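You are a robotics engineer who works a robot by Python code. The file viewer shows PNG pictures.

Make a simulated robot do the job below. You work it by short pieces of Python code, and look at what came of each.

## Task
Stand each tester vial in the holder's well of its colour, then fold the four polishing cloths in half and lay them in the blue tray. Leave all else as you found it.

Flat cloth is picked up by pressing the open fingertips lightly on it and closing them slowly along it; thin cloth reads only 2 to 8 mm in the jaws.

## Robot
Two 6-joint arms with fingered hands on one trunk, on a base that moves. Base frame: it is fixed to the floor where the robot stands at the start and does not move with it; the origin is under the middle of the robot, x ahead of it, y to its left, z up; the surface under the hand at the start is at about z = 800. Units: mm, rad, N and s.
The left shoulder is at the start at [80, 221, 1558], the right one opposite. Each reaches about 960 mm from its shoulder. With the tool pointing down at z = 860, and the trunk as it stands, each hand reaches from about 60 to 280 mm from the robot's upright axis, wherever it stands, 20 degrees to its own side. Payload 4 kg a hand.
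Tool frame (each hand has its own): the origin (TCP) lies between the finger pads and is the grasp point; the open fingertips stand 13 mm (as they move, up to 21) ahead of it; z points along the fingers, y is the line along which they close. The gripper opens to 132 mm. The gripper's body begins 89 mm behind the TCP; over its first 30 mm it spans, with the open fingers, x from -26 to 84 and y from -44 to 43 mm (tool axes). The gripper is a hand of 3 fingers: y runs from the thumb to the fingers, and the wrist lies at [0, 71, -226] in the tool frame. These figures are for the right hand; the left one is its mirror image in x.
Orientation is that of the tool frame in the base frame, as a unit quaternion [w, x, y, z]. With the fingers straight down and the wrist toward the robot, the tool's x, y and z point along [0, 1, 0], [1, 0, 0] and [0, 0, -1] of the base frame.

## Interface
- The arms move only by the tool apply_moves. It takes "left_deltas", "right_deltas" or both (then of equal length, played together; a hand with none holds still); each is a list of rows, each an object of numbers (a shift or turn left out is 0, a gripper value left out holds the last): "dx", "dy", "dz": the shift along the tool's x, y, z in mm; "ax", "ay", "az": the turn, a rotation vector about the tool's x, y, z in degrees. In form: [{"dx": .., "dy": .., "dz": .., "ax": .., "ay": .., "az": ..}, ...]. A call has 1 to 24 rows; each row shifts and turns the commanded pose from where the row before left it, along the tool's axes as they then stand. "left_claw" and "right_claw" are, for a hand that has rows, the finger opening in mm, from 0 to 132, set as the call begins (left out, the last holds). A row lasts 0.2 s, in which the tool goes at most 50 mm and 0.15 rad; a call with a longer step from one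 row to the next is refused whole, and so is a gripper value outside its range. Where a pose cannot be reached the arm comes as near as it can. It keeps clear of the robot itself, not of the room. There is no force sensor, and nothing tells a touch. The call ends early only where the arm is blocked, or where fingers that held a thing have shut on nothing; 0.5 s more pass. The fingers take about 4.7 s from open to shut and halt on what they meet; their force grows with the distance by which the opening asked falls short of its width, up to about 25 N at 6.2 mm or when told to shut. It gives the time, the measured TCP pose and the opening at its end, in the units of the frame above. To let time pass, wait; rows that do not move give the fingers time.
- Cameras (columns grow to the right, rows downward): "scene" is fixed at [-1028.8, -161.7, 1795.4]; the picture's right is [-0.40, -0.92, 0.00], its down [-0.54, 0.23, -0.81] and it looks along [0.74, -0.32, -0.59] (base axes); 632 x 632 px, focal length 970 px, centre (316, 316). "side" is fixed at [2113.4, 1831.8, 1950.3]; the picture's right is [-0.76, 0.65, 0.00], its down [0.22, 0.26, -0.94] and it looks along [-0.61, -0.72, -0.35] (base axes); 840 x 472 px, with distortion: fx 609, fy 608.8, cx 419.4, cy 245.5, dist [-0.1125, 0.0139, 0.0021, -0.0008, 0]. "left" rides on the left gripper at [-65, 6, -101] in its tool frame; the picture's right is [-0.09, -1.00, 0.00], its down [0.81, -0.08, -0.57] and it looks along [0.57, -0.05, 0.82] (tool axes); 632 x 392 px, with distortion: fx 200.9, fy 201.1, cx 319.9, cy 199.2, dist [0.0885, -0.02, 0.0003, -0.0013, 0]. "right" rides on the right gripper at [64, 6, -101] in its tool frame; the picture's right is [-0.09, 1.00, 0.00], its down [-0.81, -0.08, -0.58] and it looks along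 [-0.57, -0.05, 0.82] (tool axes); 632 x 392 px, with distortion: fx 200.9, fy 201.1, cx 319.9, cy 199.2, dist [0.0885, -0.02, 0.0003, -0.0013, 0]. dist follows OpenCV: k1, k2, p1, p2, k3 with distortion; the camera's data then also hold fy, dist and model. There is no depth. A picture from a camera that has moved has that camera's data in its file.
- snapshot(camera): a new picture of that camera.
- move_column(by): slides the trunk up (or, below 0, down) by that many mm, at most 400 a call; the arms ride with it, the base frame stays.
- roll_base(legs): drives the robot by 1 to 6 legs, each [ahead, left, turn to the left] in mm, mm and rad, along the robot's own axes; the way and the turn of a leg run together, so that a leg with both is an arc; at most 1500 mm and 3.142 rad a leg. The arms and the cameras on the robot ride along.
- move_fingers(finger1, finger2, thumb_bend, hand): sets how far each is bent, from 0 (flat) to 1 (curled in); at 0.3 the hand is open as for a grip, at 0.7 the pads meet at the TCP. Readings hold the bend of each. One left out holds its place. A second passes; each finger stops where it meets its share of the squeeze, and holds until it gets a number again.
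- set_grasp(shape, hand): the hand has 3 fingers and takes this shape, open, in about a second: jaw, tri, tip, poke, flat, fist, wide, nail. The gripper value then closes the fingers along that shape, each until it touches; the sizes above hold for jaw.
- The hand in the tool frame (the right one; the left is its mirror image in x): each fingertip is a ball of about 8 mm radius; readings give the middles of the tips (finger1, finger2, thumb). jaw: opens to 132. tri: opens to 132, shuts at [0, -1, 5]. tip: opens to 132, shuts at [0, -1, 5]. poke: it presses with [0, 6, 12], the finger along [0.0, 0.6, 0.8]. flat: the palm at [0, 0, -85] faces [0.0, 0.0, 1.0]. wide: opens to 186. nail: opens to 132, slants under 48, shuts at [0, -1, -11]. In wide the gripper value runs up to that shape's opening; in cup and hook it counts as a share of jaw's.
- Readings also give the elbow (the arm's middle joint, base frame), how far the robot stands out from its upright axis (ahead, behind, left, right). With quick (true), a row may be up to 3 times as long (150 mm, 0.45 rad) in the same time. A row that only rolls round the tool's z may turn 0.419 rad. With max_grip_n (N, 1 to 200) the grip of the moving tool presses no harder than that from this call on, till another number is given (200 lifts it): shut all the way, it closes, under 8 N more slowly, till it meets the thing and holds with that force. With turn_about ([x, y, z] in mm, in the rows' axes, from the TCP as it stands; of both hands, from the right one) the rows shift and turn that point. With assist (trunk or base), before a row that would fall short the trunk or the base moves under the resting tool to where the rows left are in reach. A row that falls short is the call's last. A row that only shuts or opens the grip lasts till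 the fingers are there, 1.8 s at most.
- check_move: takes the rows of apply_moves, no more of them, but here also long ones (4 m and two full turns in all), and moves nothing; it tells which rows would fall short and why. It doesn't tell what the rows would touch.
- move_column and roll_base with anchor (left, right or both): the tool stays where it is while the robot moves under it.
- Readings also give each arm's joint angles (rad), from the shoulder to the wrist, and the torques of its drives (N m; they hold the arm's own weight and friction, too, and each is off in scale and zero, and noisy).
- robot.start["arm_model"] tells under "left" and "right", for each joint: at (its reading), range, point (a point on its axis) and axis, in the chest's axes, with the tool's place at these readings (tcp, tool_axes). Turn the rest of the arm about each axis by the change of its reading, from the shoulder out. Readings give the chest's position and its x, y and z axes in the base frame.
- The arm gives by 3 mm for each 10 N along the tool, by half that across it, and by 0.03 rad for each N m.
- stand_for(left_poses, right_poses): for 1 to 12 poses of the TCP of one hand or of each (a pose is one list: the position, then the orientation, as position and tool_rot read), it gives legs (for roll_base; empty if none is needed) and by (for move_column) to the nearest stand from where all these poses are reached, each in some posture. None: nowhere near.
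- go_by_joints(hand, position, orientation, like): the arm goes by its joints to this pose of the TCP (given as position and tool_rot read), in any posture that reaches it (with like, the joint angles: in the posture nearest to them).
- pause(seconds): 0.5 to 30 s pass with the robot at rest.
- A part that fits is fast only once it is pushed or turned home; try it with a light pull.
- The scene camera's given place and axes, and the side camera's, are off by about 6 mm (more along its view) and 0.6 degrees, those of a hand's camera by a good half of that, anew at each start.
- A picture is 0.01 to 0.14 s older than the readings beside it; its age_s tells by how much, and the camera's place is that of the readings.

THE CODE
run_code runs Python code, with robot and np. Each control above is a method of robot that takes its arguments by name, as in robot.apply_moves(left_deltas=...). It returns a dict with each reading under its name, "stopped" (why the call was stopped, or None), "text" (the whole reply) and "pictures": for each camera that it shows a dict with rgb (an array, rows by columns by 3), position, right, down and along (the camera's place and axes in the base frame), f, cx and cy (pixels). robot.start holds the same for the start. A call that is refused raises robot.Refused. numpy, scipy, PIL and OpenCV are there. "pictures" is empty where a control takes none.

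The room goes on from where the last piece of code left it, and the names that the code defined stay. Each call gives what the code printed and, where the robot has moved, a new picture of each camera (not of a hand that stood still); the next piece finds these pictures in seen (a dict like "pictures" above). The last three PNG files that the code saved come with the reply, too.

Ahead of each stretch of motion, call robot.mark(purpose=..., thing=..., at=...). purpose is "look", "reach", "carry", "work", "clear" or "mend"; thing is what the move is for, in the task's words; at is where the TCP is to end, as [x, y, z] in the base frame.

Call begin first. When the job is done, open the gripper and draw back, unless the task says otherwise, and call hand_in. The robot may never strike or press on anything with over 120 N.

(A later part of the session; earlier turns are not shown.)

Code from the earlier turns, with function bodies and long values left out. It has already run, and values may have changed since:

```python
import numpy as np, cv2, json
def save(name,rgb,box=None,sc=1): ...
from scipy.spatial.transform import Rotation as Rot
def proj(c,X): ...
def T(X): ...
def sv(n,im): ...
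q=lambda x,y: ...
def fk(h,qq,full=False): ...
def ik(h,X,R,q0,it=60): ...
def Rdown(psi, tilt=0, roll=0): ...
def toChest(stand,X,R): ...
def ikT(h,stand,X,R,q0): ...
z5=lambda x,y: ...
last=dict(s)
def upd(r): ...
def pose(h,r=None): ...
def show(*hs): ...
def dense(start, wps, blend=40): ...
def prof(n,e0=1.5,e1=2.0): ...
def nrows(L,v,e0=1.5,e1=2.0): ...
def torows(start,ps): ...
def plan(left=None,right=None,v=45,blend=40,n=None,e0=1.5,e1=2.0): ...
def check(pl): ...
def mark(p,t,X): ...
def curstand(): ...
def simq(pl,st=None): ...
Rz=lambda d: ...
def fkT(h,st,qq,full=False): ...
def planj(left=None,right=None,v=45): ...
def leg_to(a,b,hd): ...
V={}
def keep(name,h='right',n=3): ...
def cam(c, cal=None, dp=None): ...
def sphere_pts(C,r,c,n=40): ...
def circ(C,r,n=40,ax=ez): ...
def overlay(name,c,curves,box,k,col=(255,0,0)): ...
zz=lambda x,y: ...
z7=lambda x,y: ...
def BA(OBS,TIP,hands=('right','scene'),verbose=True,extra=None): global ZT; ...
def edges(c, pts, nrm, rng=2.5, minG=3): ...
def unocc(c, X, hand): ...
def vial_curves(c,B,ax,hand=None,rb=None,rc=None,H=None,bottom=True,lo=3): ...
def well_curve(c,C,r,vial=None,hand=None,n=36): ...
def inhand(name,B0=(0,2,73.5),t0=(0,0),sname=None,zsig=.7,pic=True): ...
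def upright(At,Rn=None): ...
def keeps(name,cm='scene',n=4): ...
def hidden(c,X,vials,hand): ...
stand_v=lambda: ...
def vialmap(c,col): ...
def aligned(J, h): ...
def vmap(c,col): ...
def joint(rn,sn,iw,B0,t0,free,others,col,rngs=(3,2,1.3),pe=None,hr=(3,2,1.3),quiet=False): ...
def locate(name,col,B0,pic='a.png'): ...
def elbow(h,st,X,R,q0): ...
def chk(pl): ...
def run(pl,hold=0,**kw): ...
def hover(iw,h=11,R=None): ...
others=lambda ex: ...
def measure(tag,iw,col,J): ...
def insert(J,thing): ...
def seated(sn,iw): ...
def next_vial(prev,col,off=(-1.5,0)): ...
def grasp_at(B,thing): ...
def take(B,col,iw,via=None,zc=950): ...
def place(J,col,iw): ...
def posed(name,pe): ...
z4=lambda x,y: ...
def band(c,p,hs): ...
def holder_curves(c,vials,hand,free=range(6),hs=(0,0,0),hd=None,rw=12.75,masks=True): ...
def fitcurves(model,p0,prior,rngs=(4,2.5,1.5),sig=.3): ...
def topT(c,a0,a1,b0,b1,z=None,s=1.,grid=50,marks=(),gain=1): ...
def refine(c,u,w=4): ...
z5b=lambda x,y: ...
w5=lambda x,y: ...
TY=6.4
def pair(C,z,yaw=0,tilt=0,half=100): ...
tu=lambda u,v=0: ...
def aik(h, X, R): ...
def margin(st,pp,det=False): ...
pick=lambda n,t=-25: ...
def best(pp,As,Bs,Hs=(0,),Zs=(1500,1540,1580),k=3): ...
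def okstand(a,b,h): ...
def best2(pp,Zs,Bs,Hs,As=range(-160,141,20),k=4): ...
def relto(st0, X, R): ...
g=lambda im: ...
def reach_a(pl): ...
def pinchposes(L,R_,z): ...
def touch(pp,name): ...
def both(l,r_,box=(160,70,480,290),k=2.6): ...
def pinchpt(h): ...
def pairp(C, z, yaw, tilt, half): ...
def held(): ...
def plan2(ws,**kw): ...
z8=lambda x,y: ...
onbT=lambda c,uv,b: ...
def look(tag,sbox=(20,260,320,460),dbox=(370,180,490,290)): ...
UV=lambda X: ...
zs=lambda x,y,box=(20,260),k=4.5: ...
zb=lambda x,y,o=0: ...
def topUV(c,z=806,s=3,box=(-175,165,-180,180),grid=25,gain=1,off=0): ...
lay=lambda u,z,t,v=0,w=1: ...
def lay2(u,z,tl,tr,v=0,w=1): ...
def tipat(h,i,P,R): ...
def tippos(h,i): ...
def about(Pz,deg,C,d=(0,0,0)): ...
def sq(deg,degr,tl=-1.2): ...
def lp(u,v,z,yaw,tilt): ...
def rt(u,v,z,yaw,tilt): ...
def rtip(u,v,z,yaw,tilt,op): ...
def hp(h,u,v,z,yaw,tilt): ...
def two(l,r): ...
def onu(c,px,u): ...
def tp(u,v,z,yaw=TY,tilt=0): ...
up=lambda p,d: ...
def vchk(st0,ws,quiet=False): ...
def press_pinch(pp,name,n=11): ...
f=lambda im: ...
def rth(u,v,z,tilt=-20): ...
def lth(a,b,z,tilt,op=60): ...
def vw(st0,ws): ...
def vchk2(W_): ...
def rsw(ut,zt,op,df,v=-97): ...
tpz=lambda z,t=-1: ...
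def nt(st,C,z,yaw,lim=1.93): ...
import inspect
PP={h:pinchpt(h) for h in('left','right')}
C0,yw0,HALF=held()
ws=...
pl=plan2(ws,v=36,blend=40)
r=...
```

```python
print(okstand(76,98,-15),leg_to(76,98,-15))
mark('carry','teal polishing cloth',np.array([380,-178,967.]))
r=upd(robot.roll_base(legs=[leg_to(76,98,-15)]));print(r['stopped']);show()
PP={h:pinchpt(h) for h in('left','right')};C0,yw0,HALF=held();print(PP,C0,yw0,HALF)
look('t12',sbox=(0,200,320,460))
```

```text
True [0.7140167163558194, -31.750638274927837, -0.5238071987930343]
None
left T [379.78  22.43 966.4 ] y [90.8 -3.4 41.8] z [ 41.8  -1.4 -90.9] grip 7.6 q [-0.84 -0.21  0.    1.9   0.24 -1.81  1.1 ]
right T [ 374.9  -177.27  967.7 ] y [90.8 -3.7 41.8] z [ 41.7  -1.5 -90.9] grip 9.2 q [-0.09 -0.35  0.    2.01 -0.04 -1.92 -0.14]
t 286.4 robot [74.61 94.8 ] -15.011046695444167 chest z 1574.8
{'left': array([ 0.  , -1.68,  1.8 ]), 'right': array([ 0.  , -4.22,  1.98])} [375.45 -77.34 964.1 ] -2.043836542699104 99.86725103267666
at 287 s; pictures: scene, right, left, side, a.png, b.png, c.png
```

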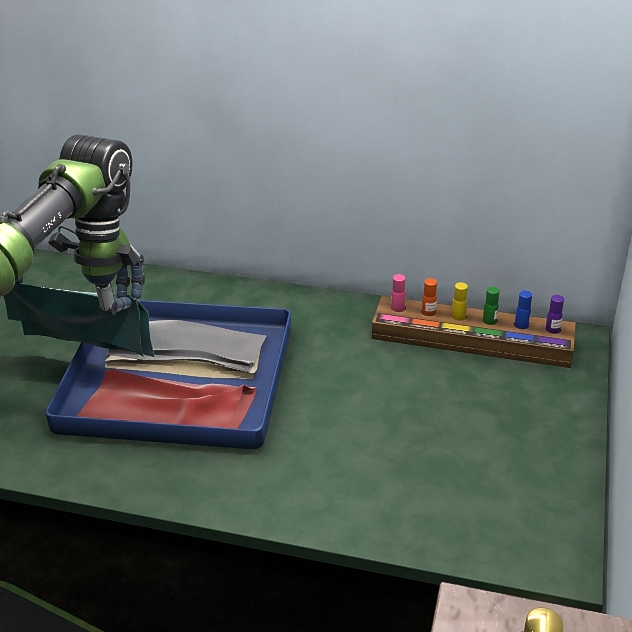

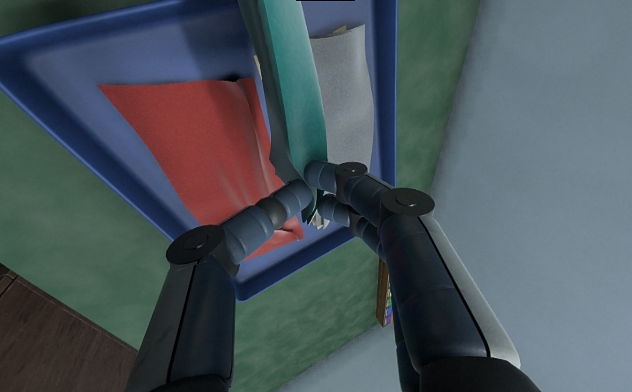

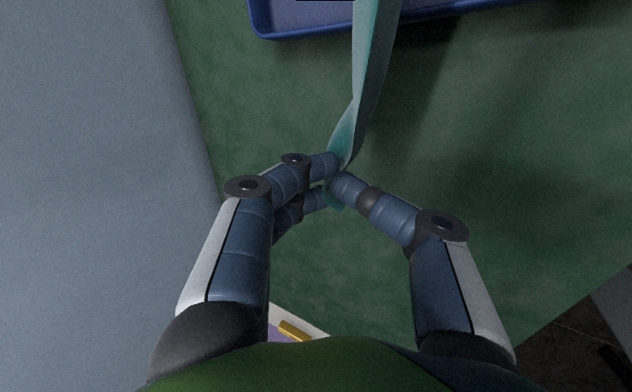

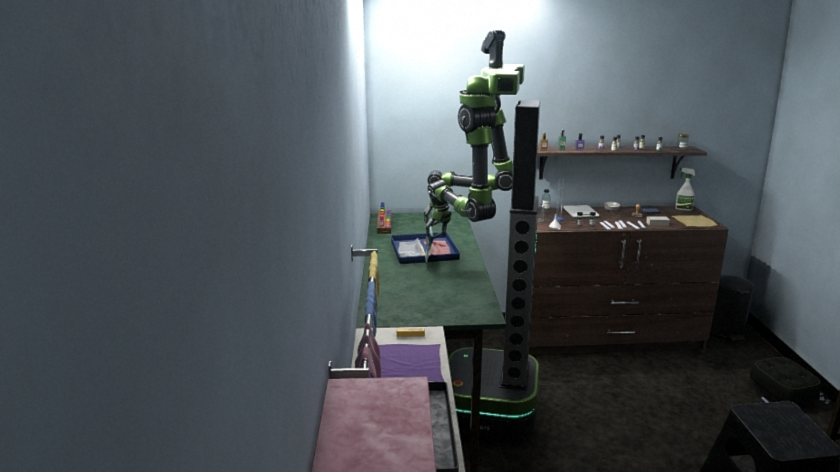

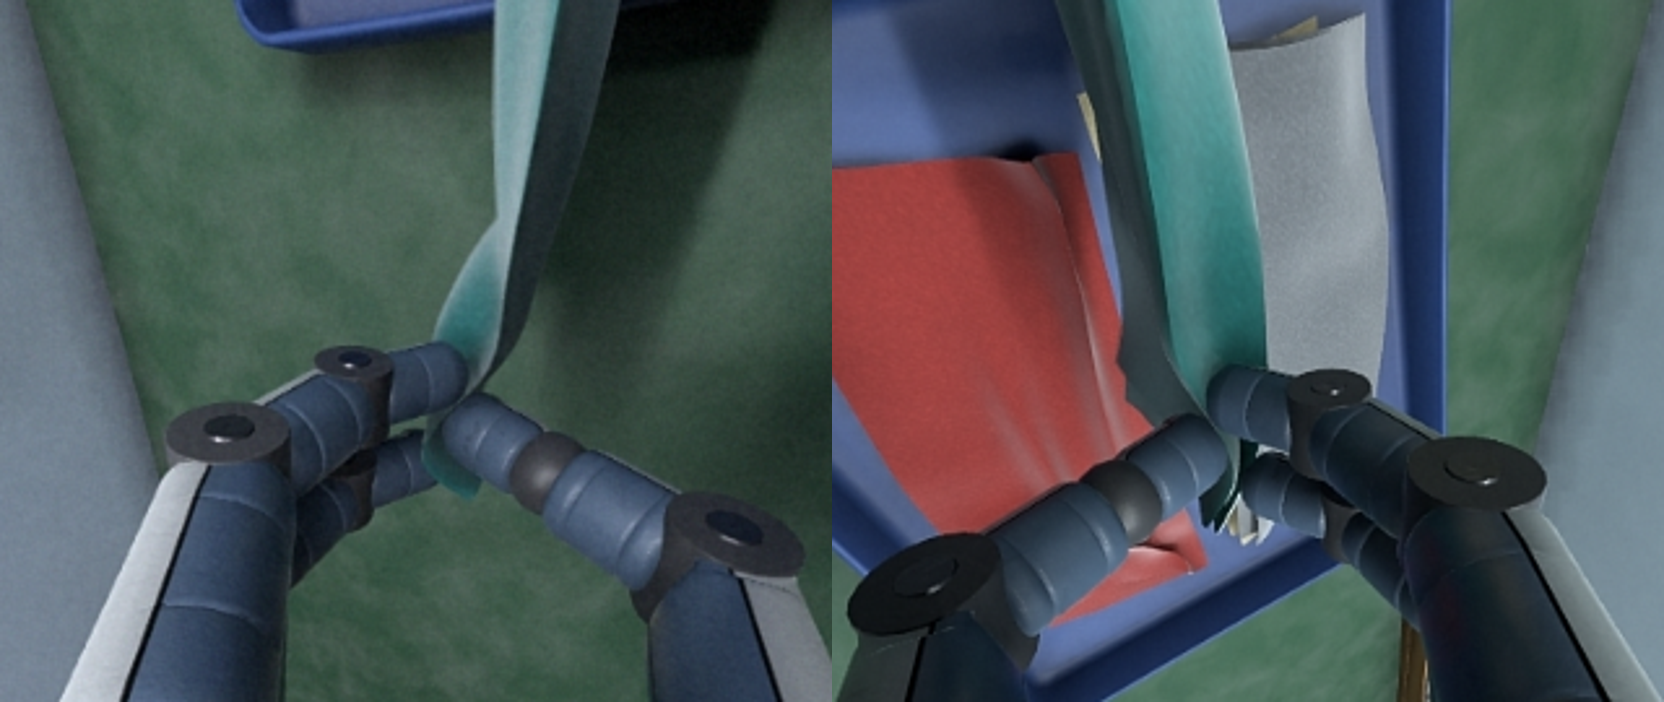

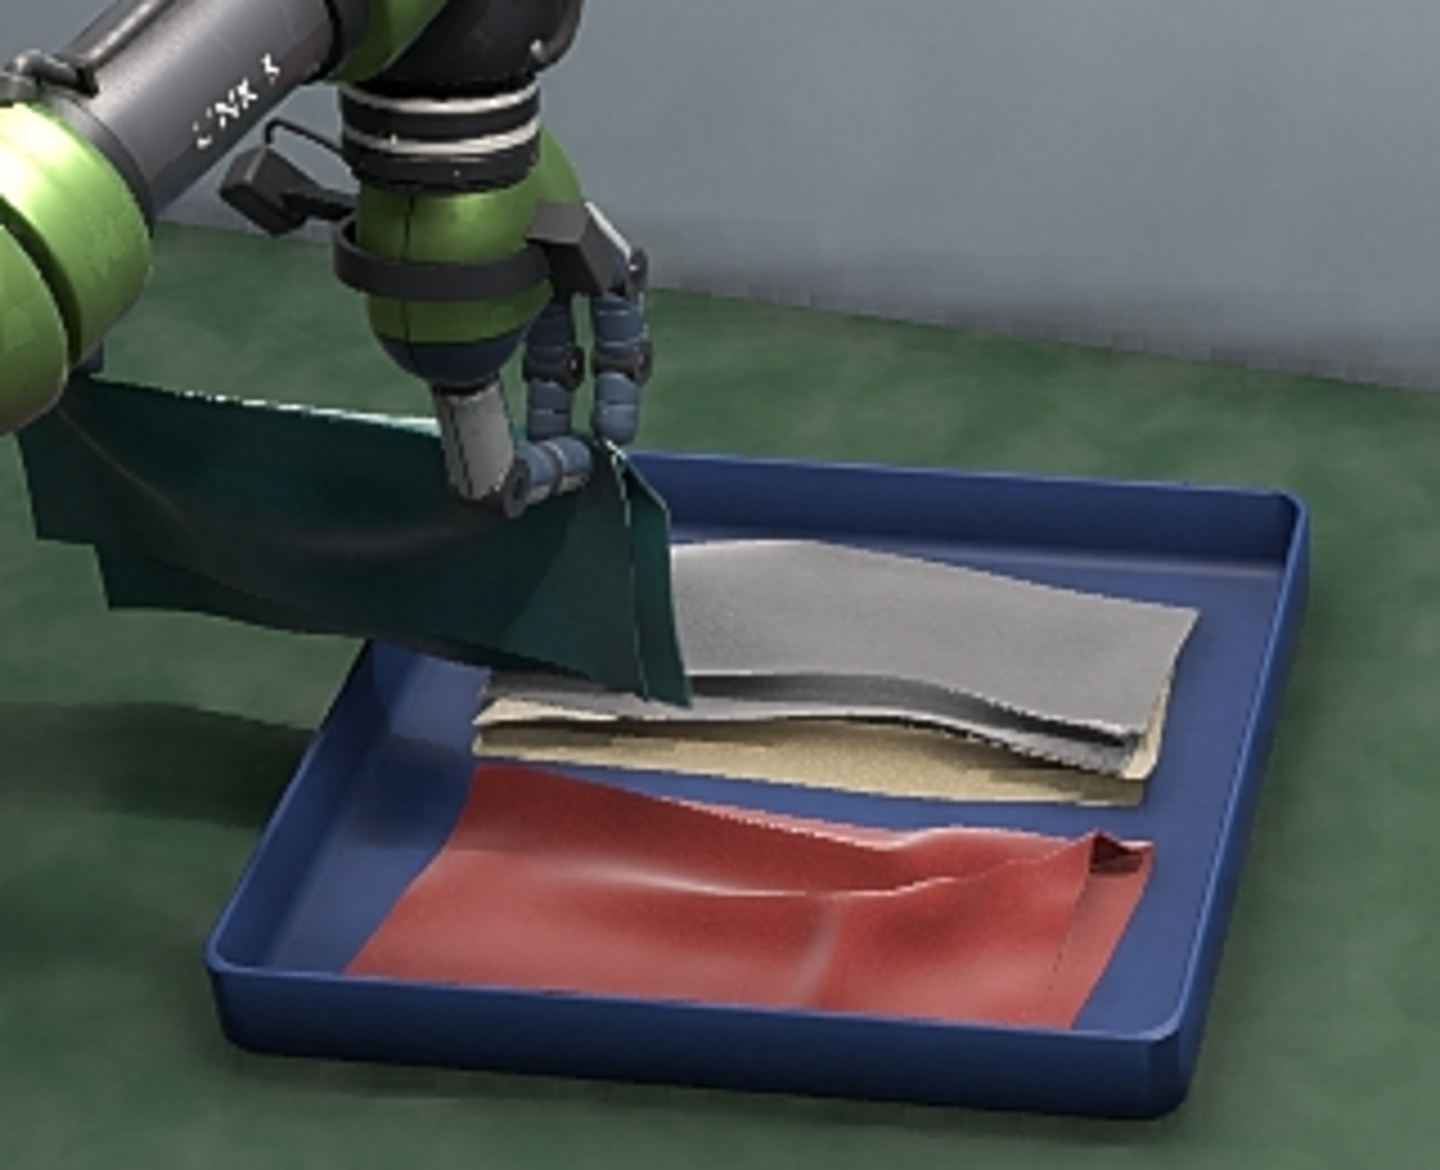

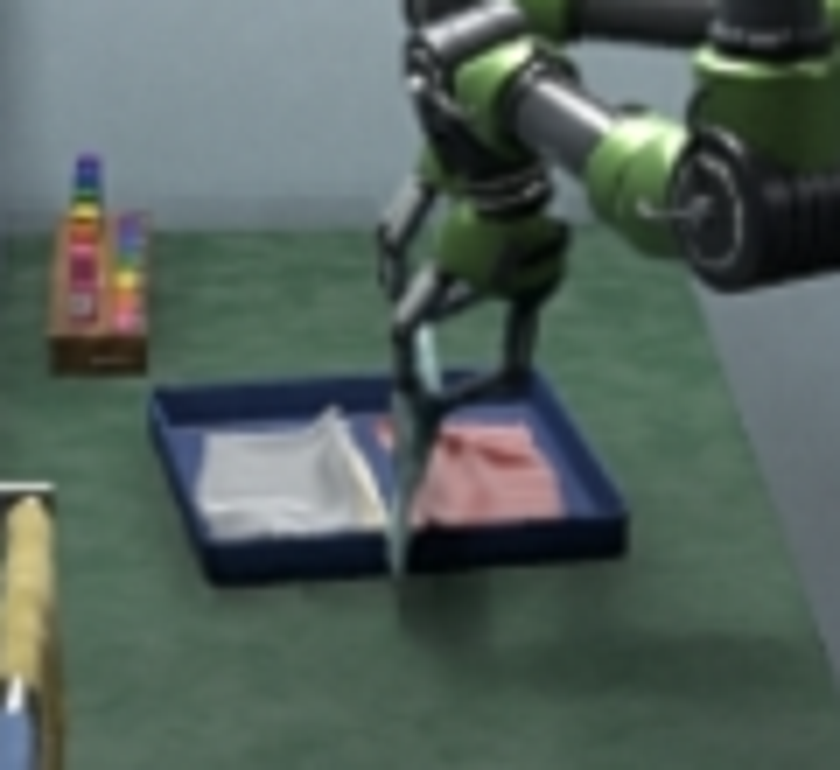

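```python
c=V['st12'];print(c.keys())
def rayS(c,px):
    d=np.array(c['along'])+np.array(c['right'])*(px[0]-c['cx'])/c['f']+np.array(c['down'])*(px[1]-c['cy'])/c['f'];return np.array(c['position'],float),d
print(c['position'])
n=np.array([np.cos(np.radians(yw0)),np.sin(np.radians(yw0)),0]);t_=np.array([-n[1],n[0],0])
for nm,px in dict(Ln=(8.4,320),Lf=(24,335),Rn=(143.3,354.9),Rf=(153.8,356.9),Rtop=(135,298),Rtop2=(148,313)).items():
    p,d=rayS(c,px)
    for off in (-10,0,10):
        s=((C0-p)@n+off)/(d@n);X=p+s*d;print(nm,off,((X-C0)@t_).round(),(X[2]-C0[2]).round(),end=' | ')
    print()
save('a.png',c['rgb'],(0,260,180,380),8)
save('b.png',V['dt12']['rgb'],(400,210,460,280),14)
```

```text
dict_keys(['position', 'right', 'down', 'along', 'f', 'cx', 'cy', 'age_s', 'rgb', 'hand'])
[-1028.8  -161.7  1795.4]
Ln -10 -132.0 -119.0 | Ln 0 -132.0 -126.0 | Ln 10 -132.0 -133.0 | 
Lf -10 -151.0 -156.0 | Lf 0 -151.0 -163.0 | Lf 10 -151.0 -170.0 | 
Rn -10 -345.0 -254.0 | Rn 0 -346.0 -262.0 | Rn 10 -348.0 -270.0 | 
Rf -10 -363.0 -264.0 | Rf 0 -365.0 -272.0 | Rf 10 -366.0 -280.0 | 
Rtop -10 -343.0 -129.0 | Rtop 0 -345.0 -136.0 | Rtop 10 -346.0 -142.0 | 
Rtop2 -10 -362.0 -166.0 | Rtop2 0 -364.0 -173.0 | Rtop2 10 -366.0 -180.0 |
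at 287 s; pictures: a.png, b.png
```

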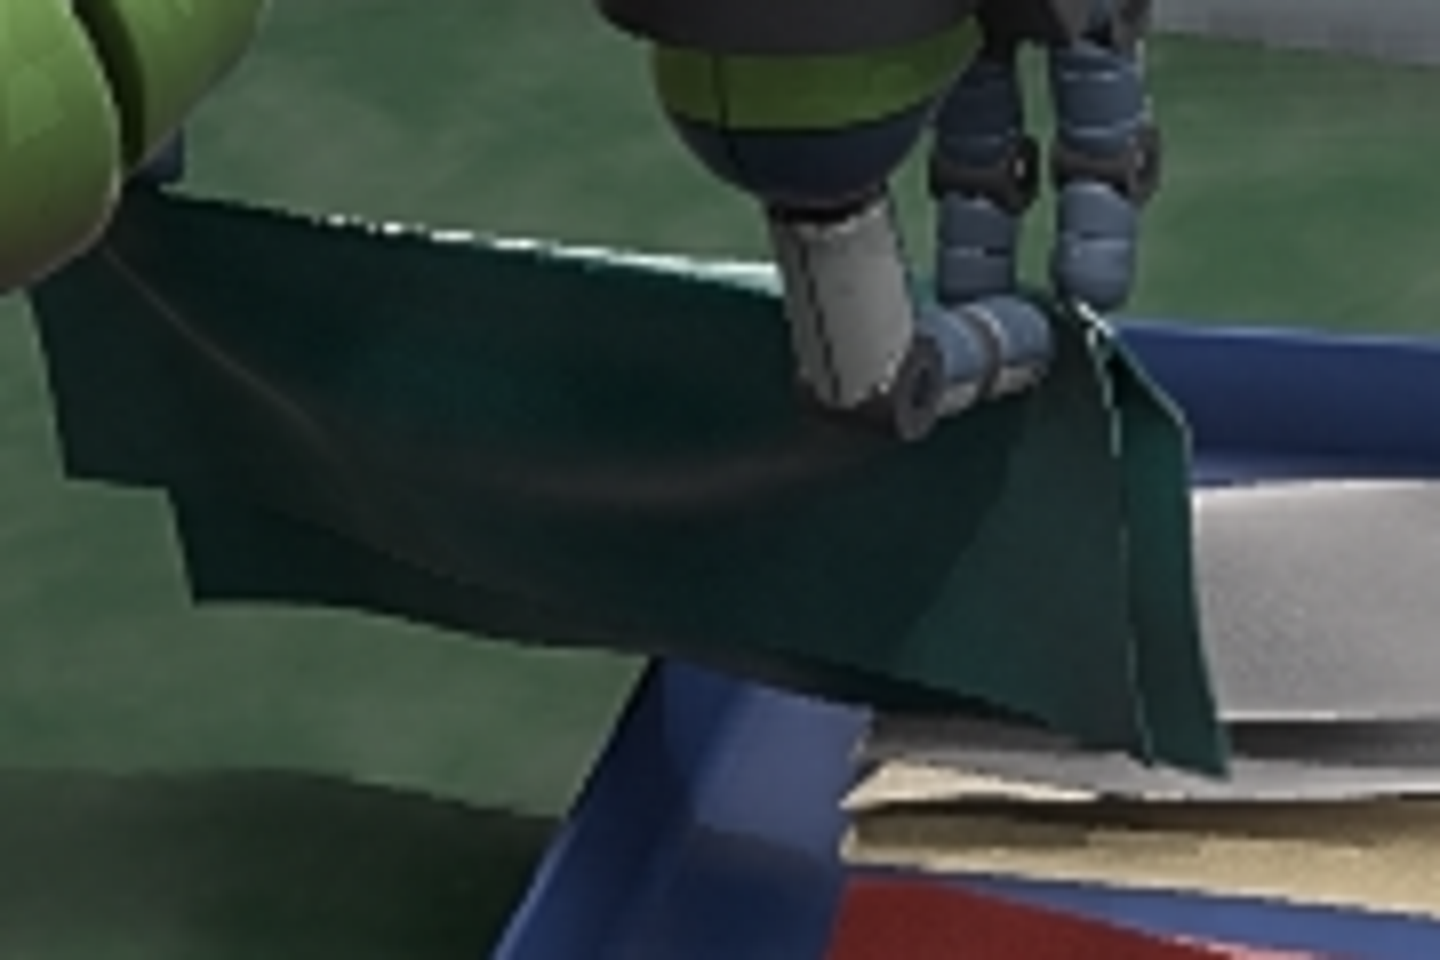

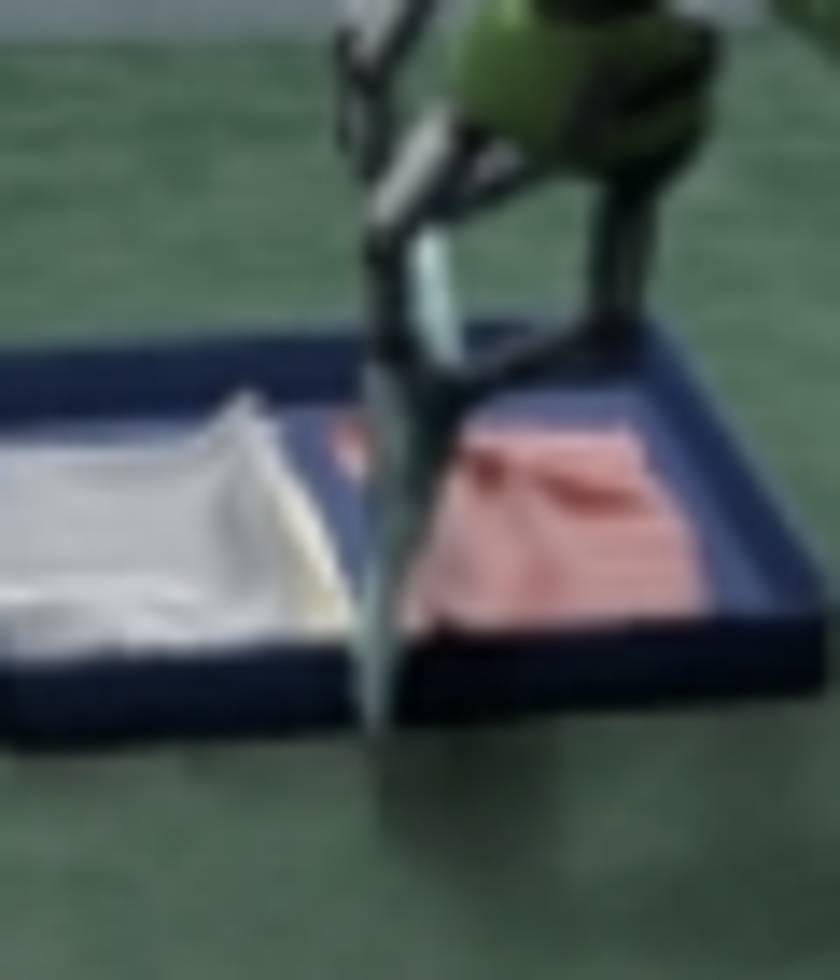

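```python
c=cam(V['st12'])
for nm,px in dict(Ln=(8.4,319.5),Lf=(24.3,335),Rn=(143.6,355.3),Rf=(153.5,356.9),Rtop=(135,298),Rtop2=(148,313)).items():
    p,d=rayS(c,px)
    for off in (-10,0,10):
        s=((C0-p)@n+off)/(d@n);X=p+s*d;print(nm,off,((X-C0)@t_).round(),(X[2]-C0[2]).round(),end=' | ')
    print()
print(proj(c,np.array([tippos('right',i) for i in range(3)])))
```

```text
Ln -10 110.0 -71.0 | Ln 0 118.0 -79.0 | Ln 10 125.0 -88.0 | 
Lf -10 87.0 -97.0 | Lf 0 95.0 -106.0 | Lf 10 102.0 -115.0 | 
Rn -10 -121.0 -97.0 | Rn 0 -115.0 -105.0 | Rn 10 -110.0 -114.0 | 
Rf -10 -138.0 -96.0 | Rf 0 -132.0 -105.0 | Rf 10 -127.0 -114.0 | 
Rtop -10 -121.0 12.0 | Rtop 0 -115.0 4.0 | Rtop 10 -110.0 -3.0 | 
Rtop2 -10 -139.0 -12.0 | Rtop2 0 -133.0 -20.0 | Rtop2 10 -128.0 -28.0 | 
[[120.22 295.32]
 [135.47 294.54]
 [124.27 302.69]]
at 287 s; pictures: none, as the robot has not moved
```

```python
def lay3(uL,zL,uR,zR,tilt,v0=8,w=1):
    D=2*(HALF+w);dv=np.sqrt(D*D-(uL-uR)**2-(zL-zR)**2)
    L=np.r_[tu(uL,v0+dv/2)[:2],zL];R_=np.r_[tu(uR,v0-dv/2)[:2],zR];d=L-R_
    yaw=np.degrees(np.arctan2(-d[0],d[1]));roll=np.arctan2(d[2],np.linalg.norm(d[:2]))
    ax=np.array([np.cos(np.radians(yaw)),np.sin(np.radians(yaw)),0])
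    R=Rot.from_rotvec(ax*roll*.6).as_matrix()@Rdown(yaw,tilt)
    return {'left':(L-R@PP['left'],R),'right':(R_-R@PP['right'],R)}
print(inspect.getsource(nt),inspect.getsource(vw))
st=curstand()
for u,z in[(-137,935),(-137,915),(-125,890),(-90,870),(-50,845)]: print(u,z,nt(st,tu(u,8),z,TY))
ws=[pairp((310,-170),958,3,-17,HALF),lay3(-137,950,-137,950,-12),lay3(-137,925,-137,925,-8)]
pl=plan2(ws,v=34,blend=35);simq(pl);chk(pl)
ws2=ws+[lay3(-135,912,-135,912,-7),lay3(-127,886,-122,900,-6),lay3(-95,868,-80,875,-5),lay3(-66,845,-42,846,-4)]
simq(plan2(ws2,v=40,blend=10))
```

```text
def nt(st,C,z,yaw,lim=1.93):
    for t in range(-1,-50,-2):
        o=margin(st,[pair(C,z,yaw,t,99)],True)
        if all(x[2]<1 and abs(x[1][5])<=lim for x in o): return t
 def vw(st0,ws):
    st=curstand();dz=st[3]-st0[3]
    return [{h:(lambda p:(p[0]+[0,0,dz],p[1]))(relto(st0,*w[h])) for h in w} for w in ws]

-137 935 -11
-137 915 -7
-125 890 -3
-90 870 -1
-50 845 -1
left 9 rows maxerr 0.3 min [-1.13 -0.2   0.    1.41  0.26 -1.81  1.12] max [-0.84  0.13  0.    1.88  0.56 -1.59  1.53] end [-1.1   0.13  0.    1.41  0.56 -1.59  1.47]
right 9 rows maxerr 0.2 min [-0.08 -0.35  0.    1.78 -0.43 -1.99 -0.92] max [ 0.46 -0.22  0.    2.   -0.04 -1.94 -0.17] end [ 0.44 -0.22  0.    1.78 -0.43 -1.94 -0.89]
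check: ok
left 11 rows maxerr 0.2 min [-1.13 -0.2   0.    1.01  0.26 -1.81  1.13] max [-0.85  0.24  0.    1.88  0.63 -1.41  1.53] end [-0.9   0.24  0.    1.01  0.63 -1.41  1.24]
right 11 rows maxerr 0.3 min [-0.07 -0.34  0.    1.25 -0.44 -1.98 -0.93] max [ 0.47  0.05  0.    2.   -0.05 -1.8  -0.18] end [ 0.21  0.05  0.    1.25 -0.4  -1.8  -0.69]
at 287 s; pictures: scene, side
```

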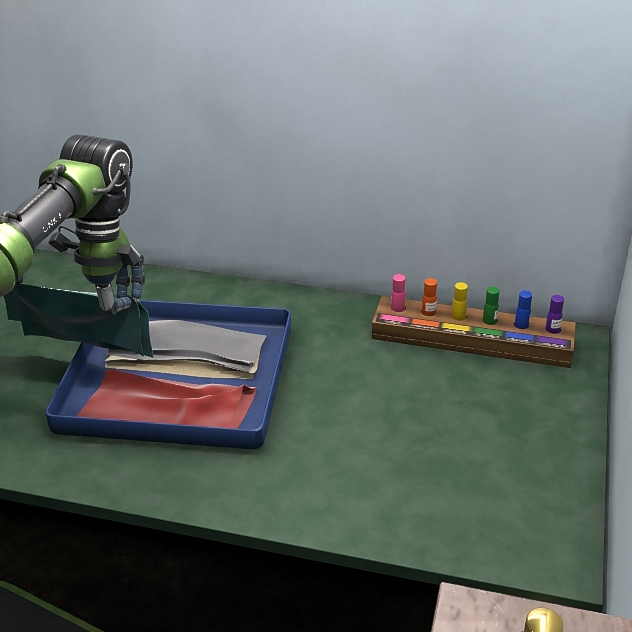

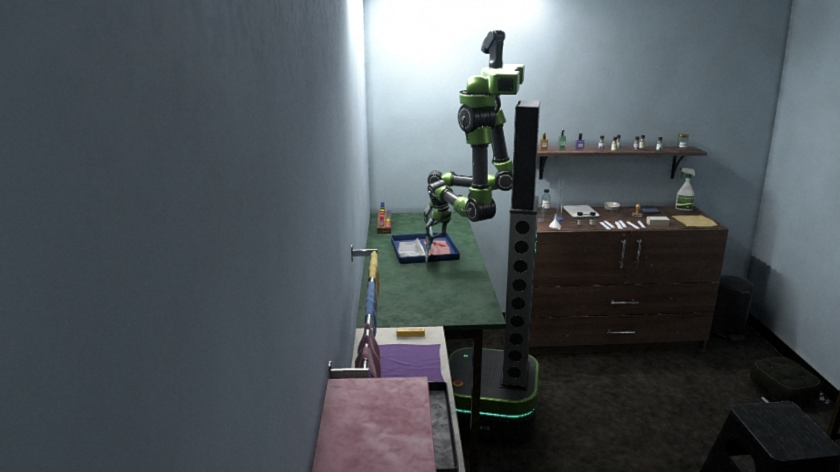

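```python
ws=[pairp((312,-170),958,3,-18,HALF),lay3(-132,950,-132,950,-14),lay3(-132,926,-132,926,-9)]
pl=plan2(ws,v=32,blend=30);simq(pl)
if chk(pl):
    mark('carry','teal polishing cloth',ws[-1]['right'][0])
    r=run(pl);show()
    look('t13',sbox=(0,260,320,460))
    sv('a.png',both('t13l','t13r',(120,0,520,330),2.2))
```

```text
left 9 rows maxerr 0.2 min [-1.14 -0.2   0.    1.41  0.26 -1.81  1.12] max [-0.84  0.13  0.    1.88  0.54 -1.6   1.54] end [-1.1   0.13  0.    1.41  0.54 -1.6   1.47]
right 9 rows maxerr 0.2 min [-0.08 -0.35  0.    1.78 -0.41 -1.97 -0.92] max [ 0.48 -0.22  0.    2.   -0.04 -1.92 -0.17] end [ 0.44 -0.22  0.    1.78 -0.41 -1.93 -0.89]
check: ok
left T [ 261.68 -139.7   928.2 ] y [98.1 11.1 15.9] z [ 15.8   1.9 -98.7] grip 7.6 q [-1.11  0.15  0.    1.39  0.54 -1.59  1.49]
right T [ 285.41 -338.85  928.1 ] y [98.1 11.3 15.6] z [ 15.4   2.1 -98.8] grip 9.2 q [ 0.47 -0.22  0.    1.79 -0.42 -1.92 -0.93]
t 289.8 robot [74.67 94.72] -15.011046695444167 chest z 1574.8
at 290 s; pictures: scene, right, left, side, b.png, c.png, a.png
```

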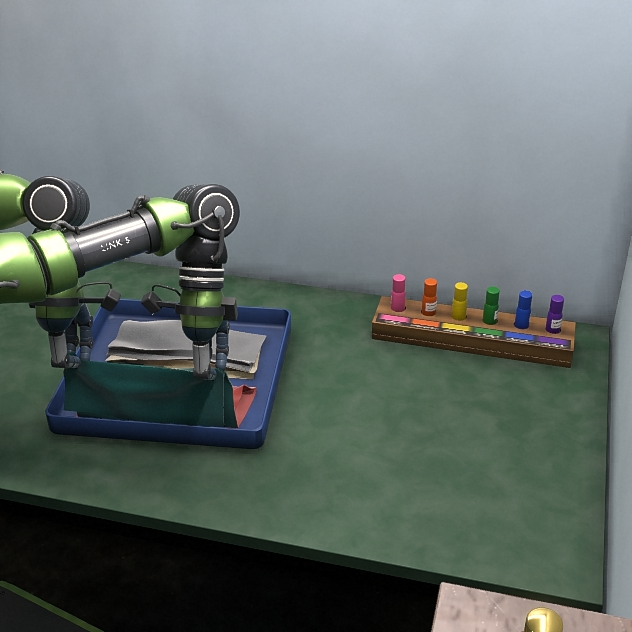

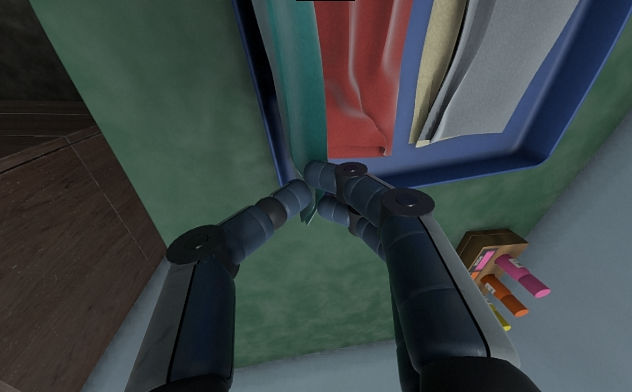

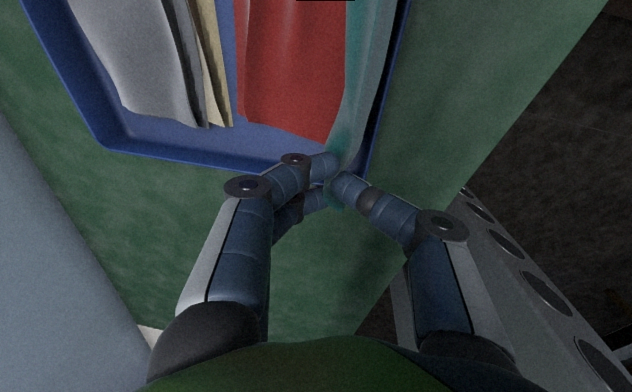

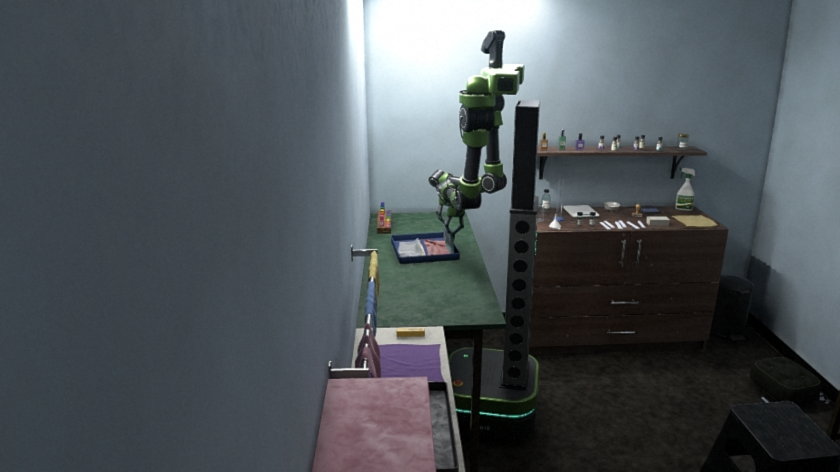

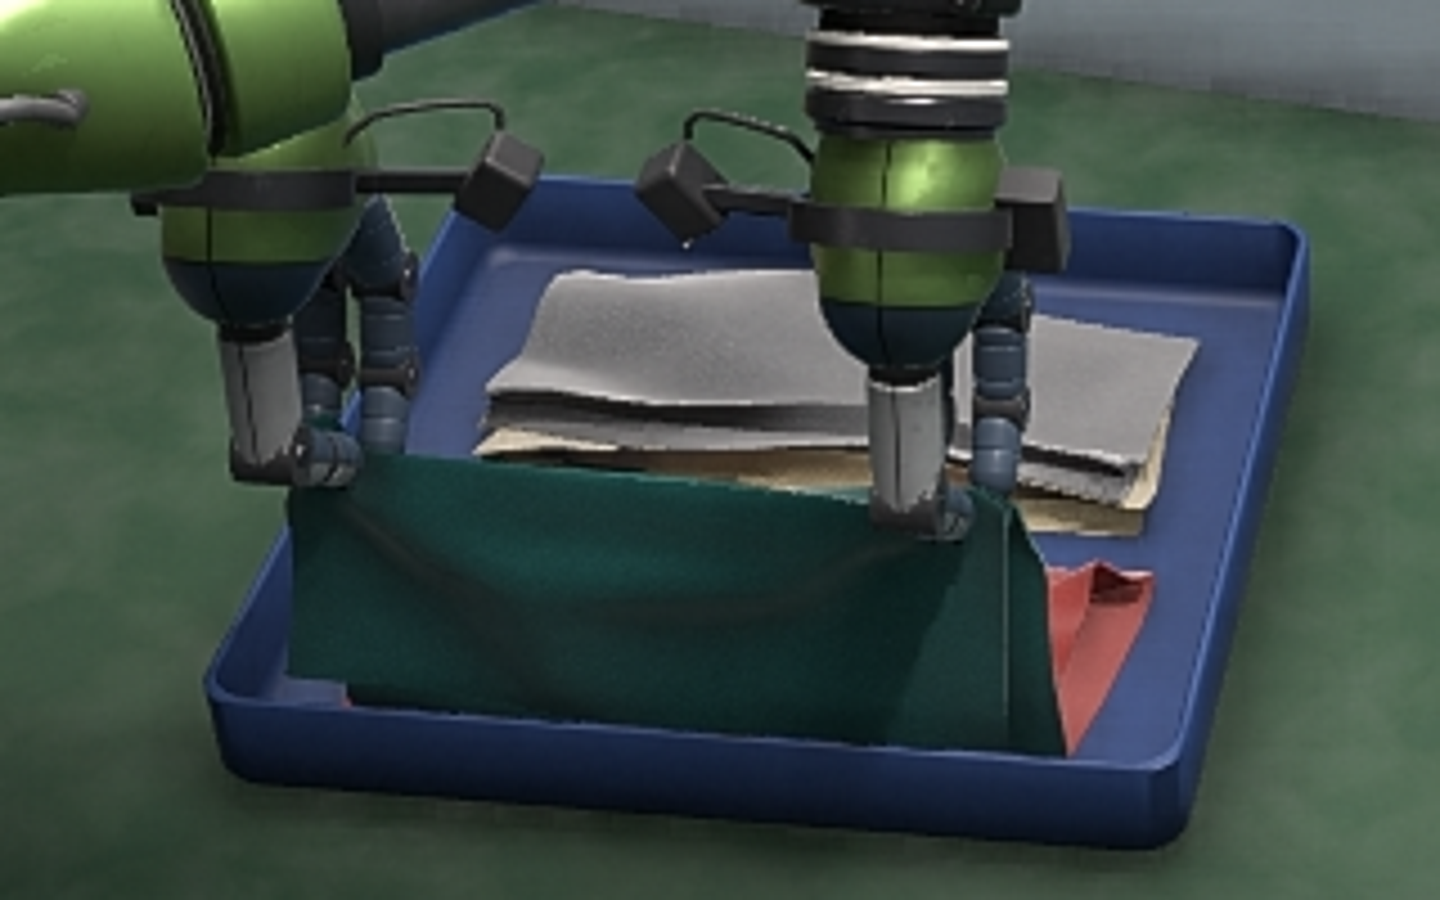

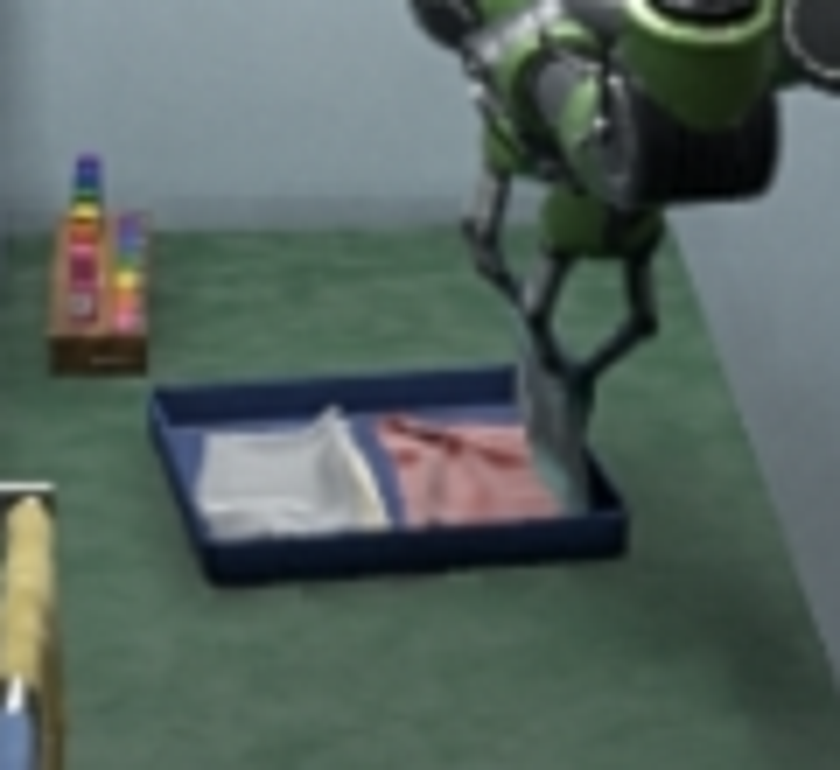

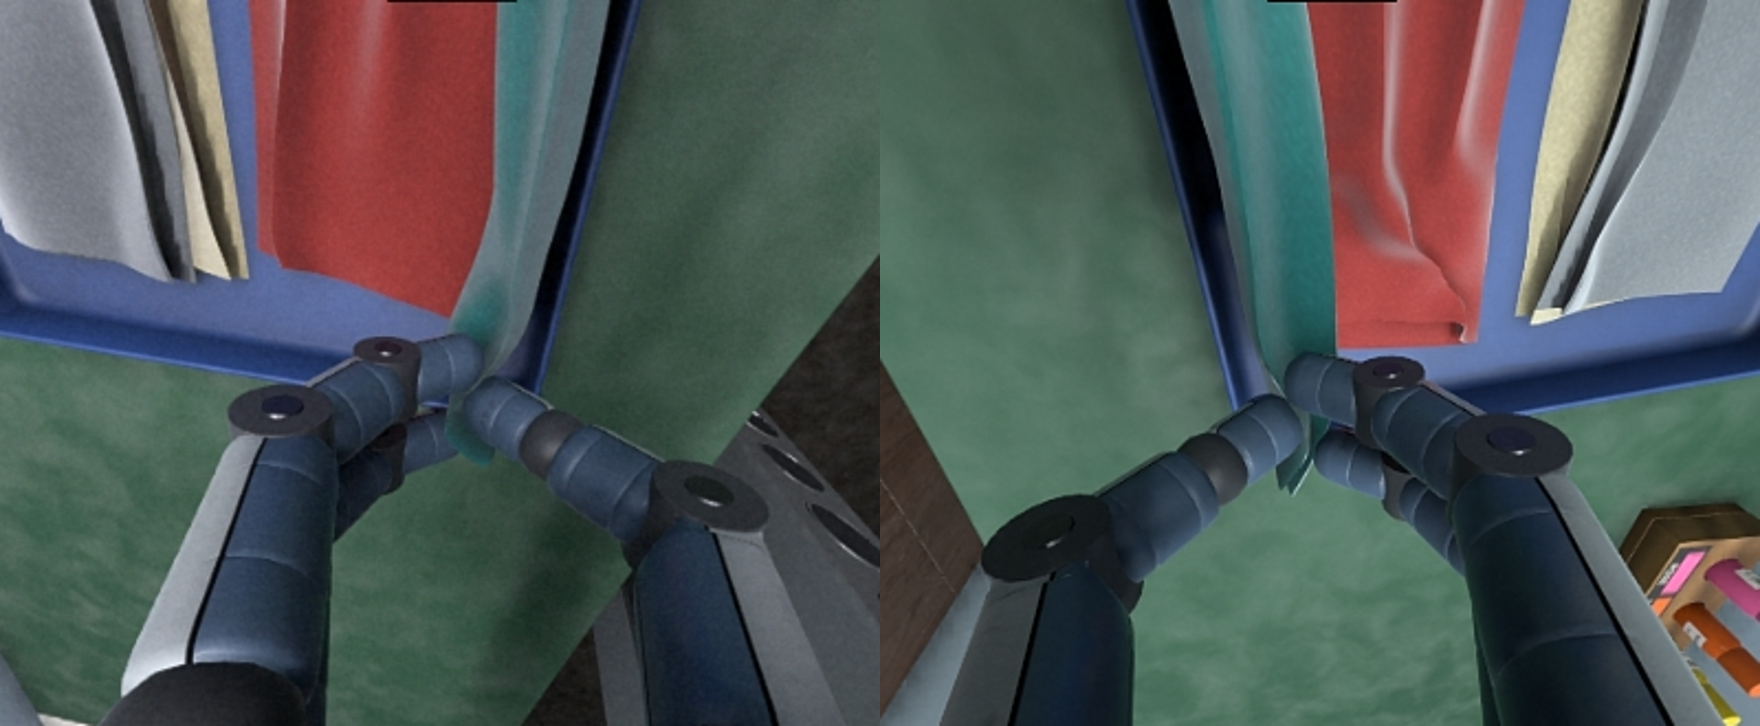

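```python
ws=[lay3(-131,912,-131,912,-8),lay3(-128,897,-127,905,-7,v0=6),lay3(-124,881,-120,898,-6,v0=2)]
pl=plan2(ws,n=7,blend=5);simq(pl)
if chk(pl):
    mark('carry','teal polishing cloth',ws[-1]['right'][0])
    r=run(pl);show()
    look('t14',sbox=(0,260,320,460))
    sv('a.png',both('t14l','t14r',(160,0,480,260),2.8))
```

```text
left 7 rows maxerr 0.2 min [-1.1   0.14  0.    1.25  0.54 -1.59  1.34] max [-1.05  0.15  0.    1.39  0.6  -1.46  1.47] end [-1.05  0.15  0.    1.25  0.6  -1.46  1.34]
right 7 rows maxerr 0.2 min [ 0.37 -0.21  0.    1.65 -0.45 -1.93 -0.89] max [ 0.44 -0.17  0.    1.77 -0.42 -1.88 -0.8 ] end [ 0.37 -0.17  0.    1.65 -0.45 -1.88 -0.8 ]
check: ok
left T [ 271.1  -142.83  882.9 ] y [98.5 13.7 10.3] z [ 10.9  -3.4 -99.3] grip 7.6 q [-1.06  0.16  0.    1.24  0.6  -1.45  1.35]
right T [ 299.15 -341.2   899.9 ] y [98.6 13.1 10.5] z [ 11.   -3.3 -99.3] grip 9.2 q [ 0.39 -0.17  0.    1.66 -0.46 -1.87 -0.82]
t 292.3 robot [74.67 94.72] -15.011046695444167 chest z 1574.8
at 292 s; pictures: scene, right, left, side, b.png, c.png, a.png
```

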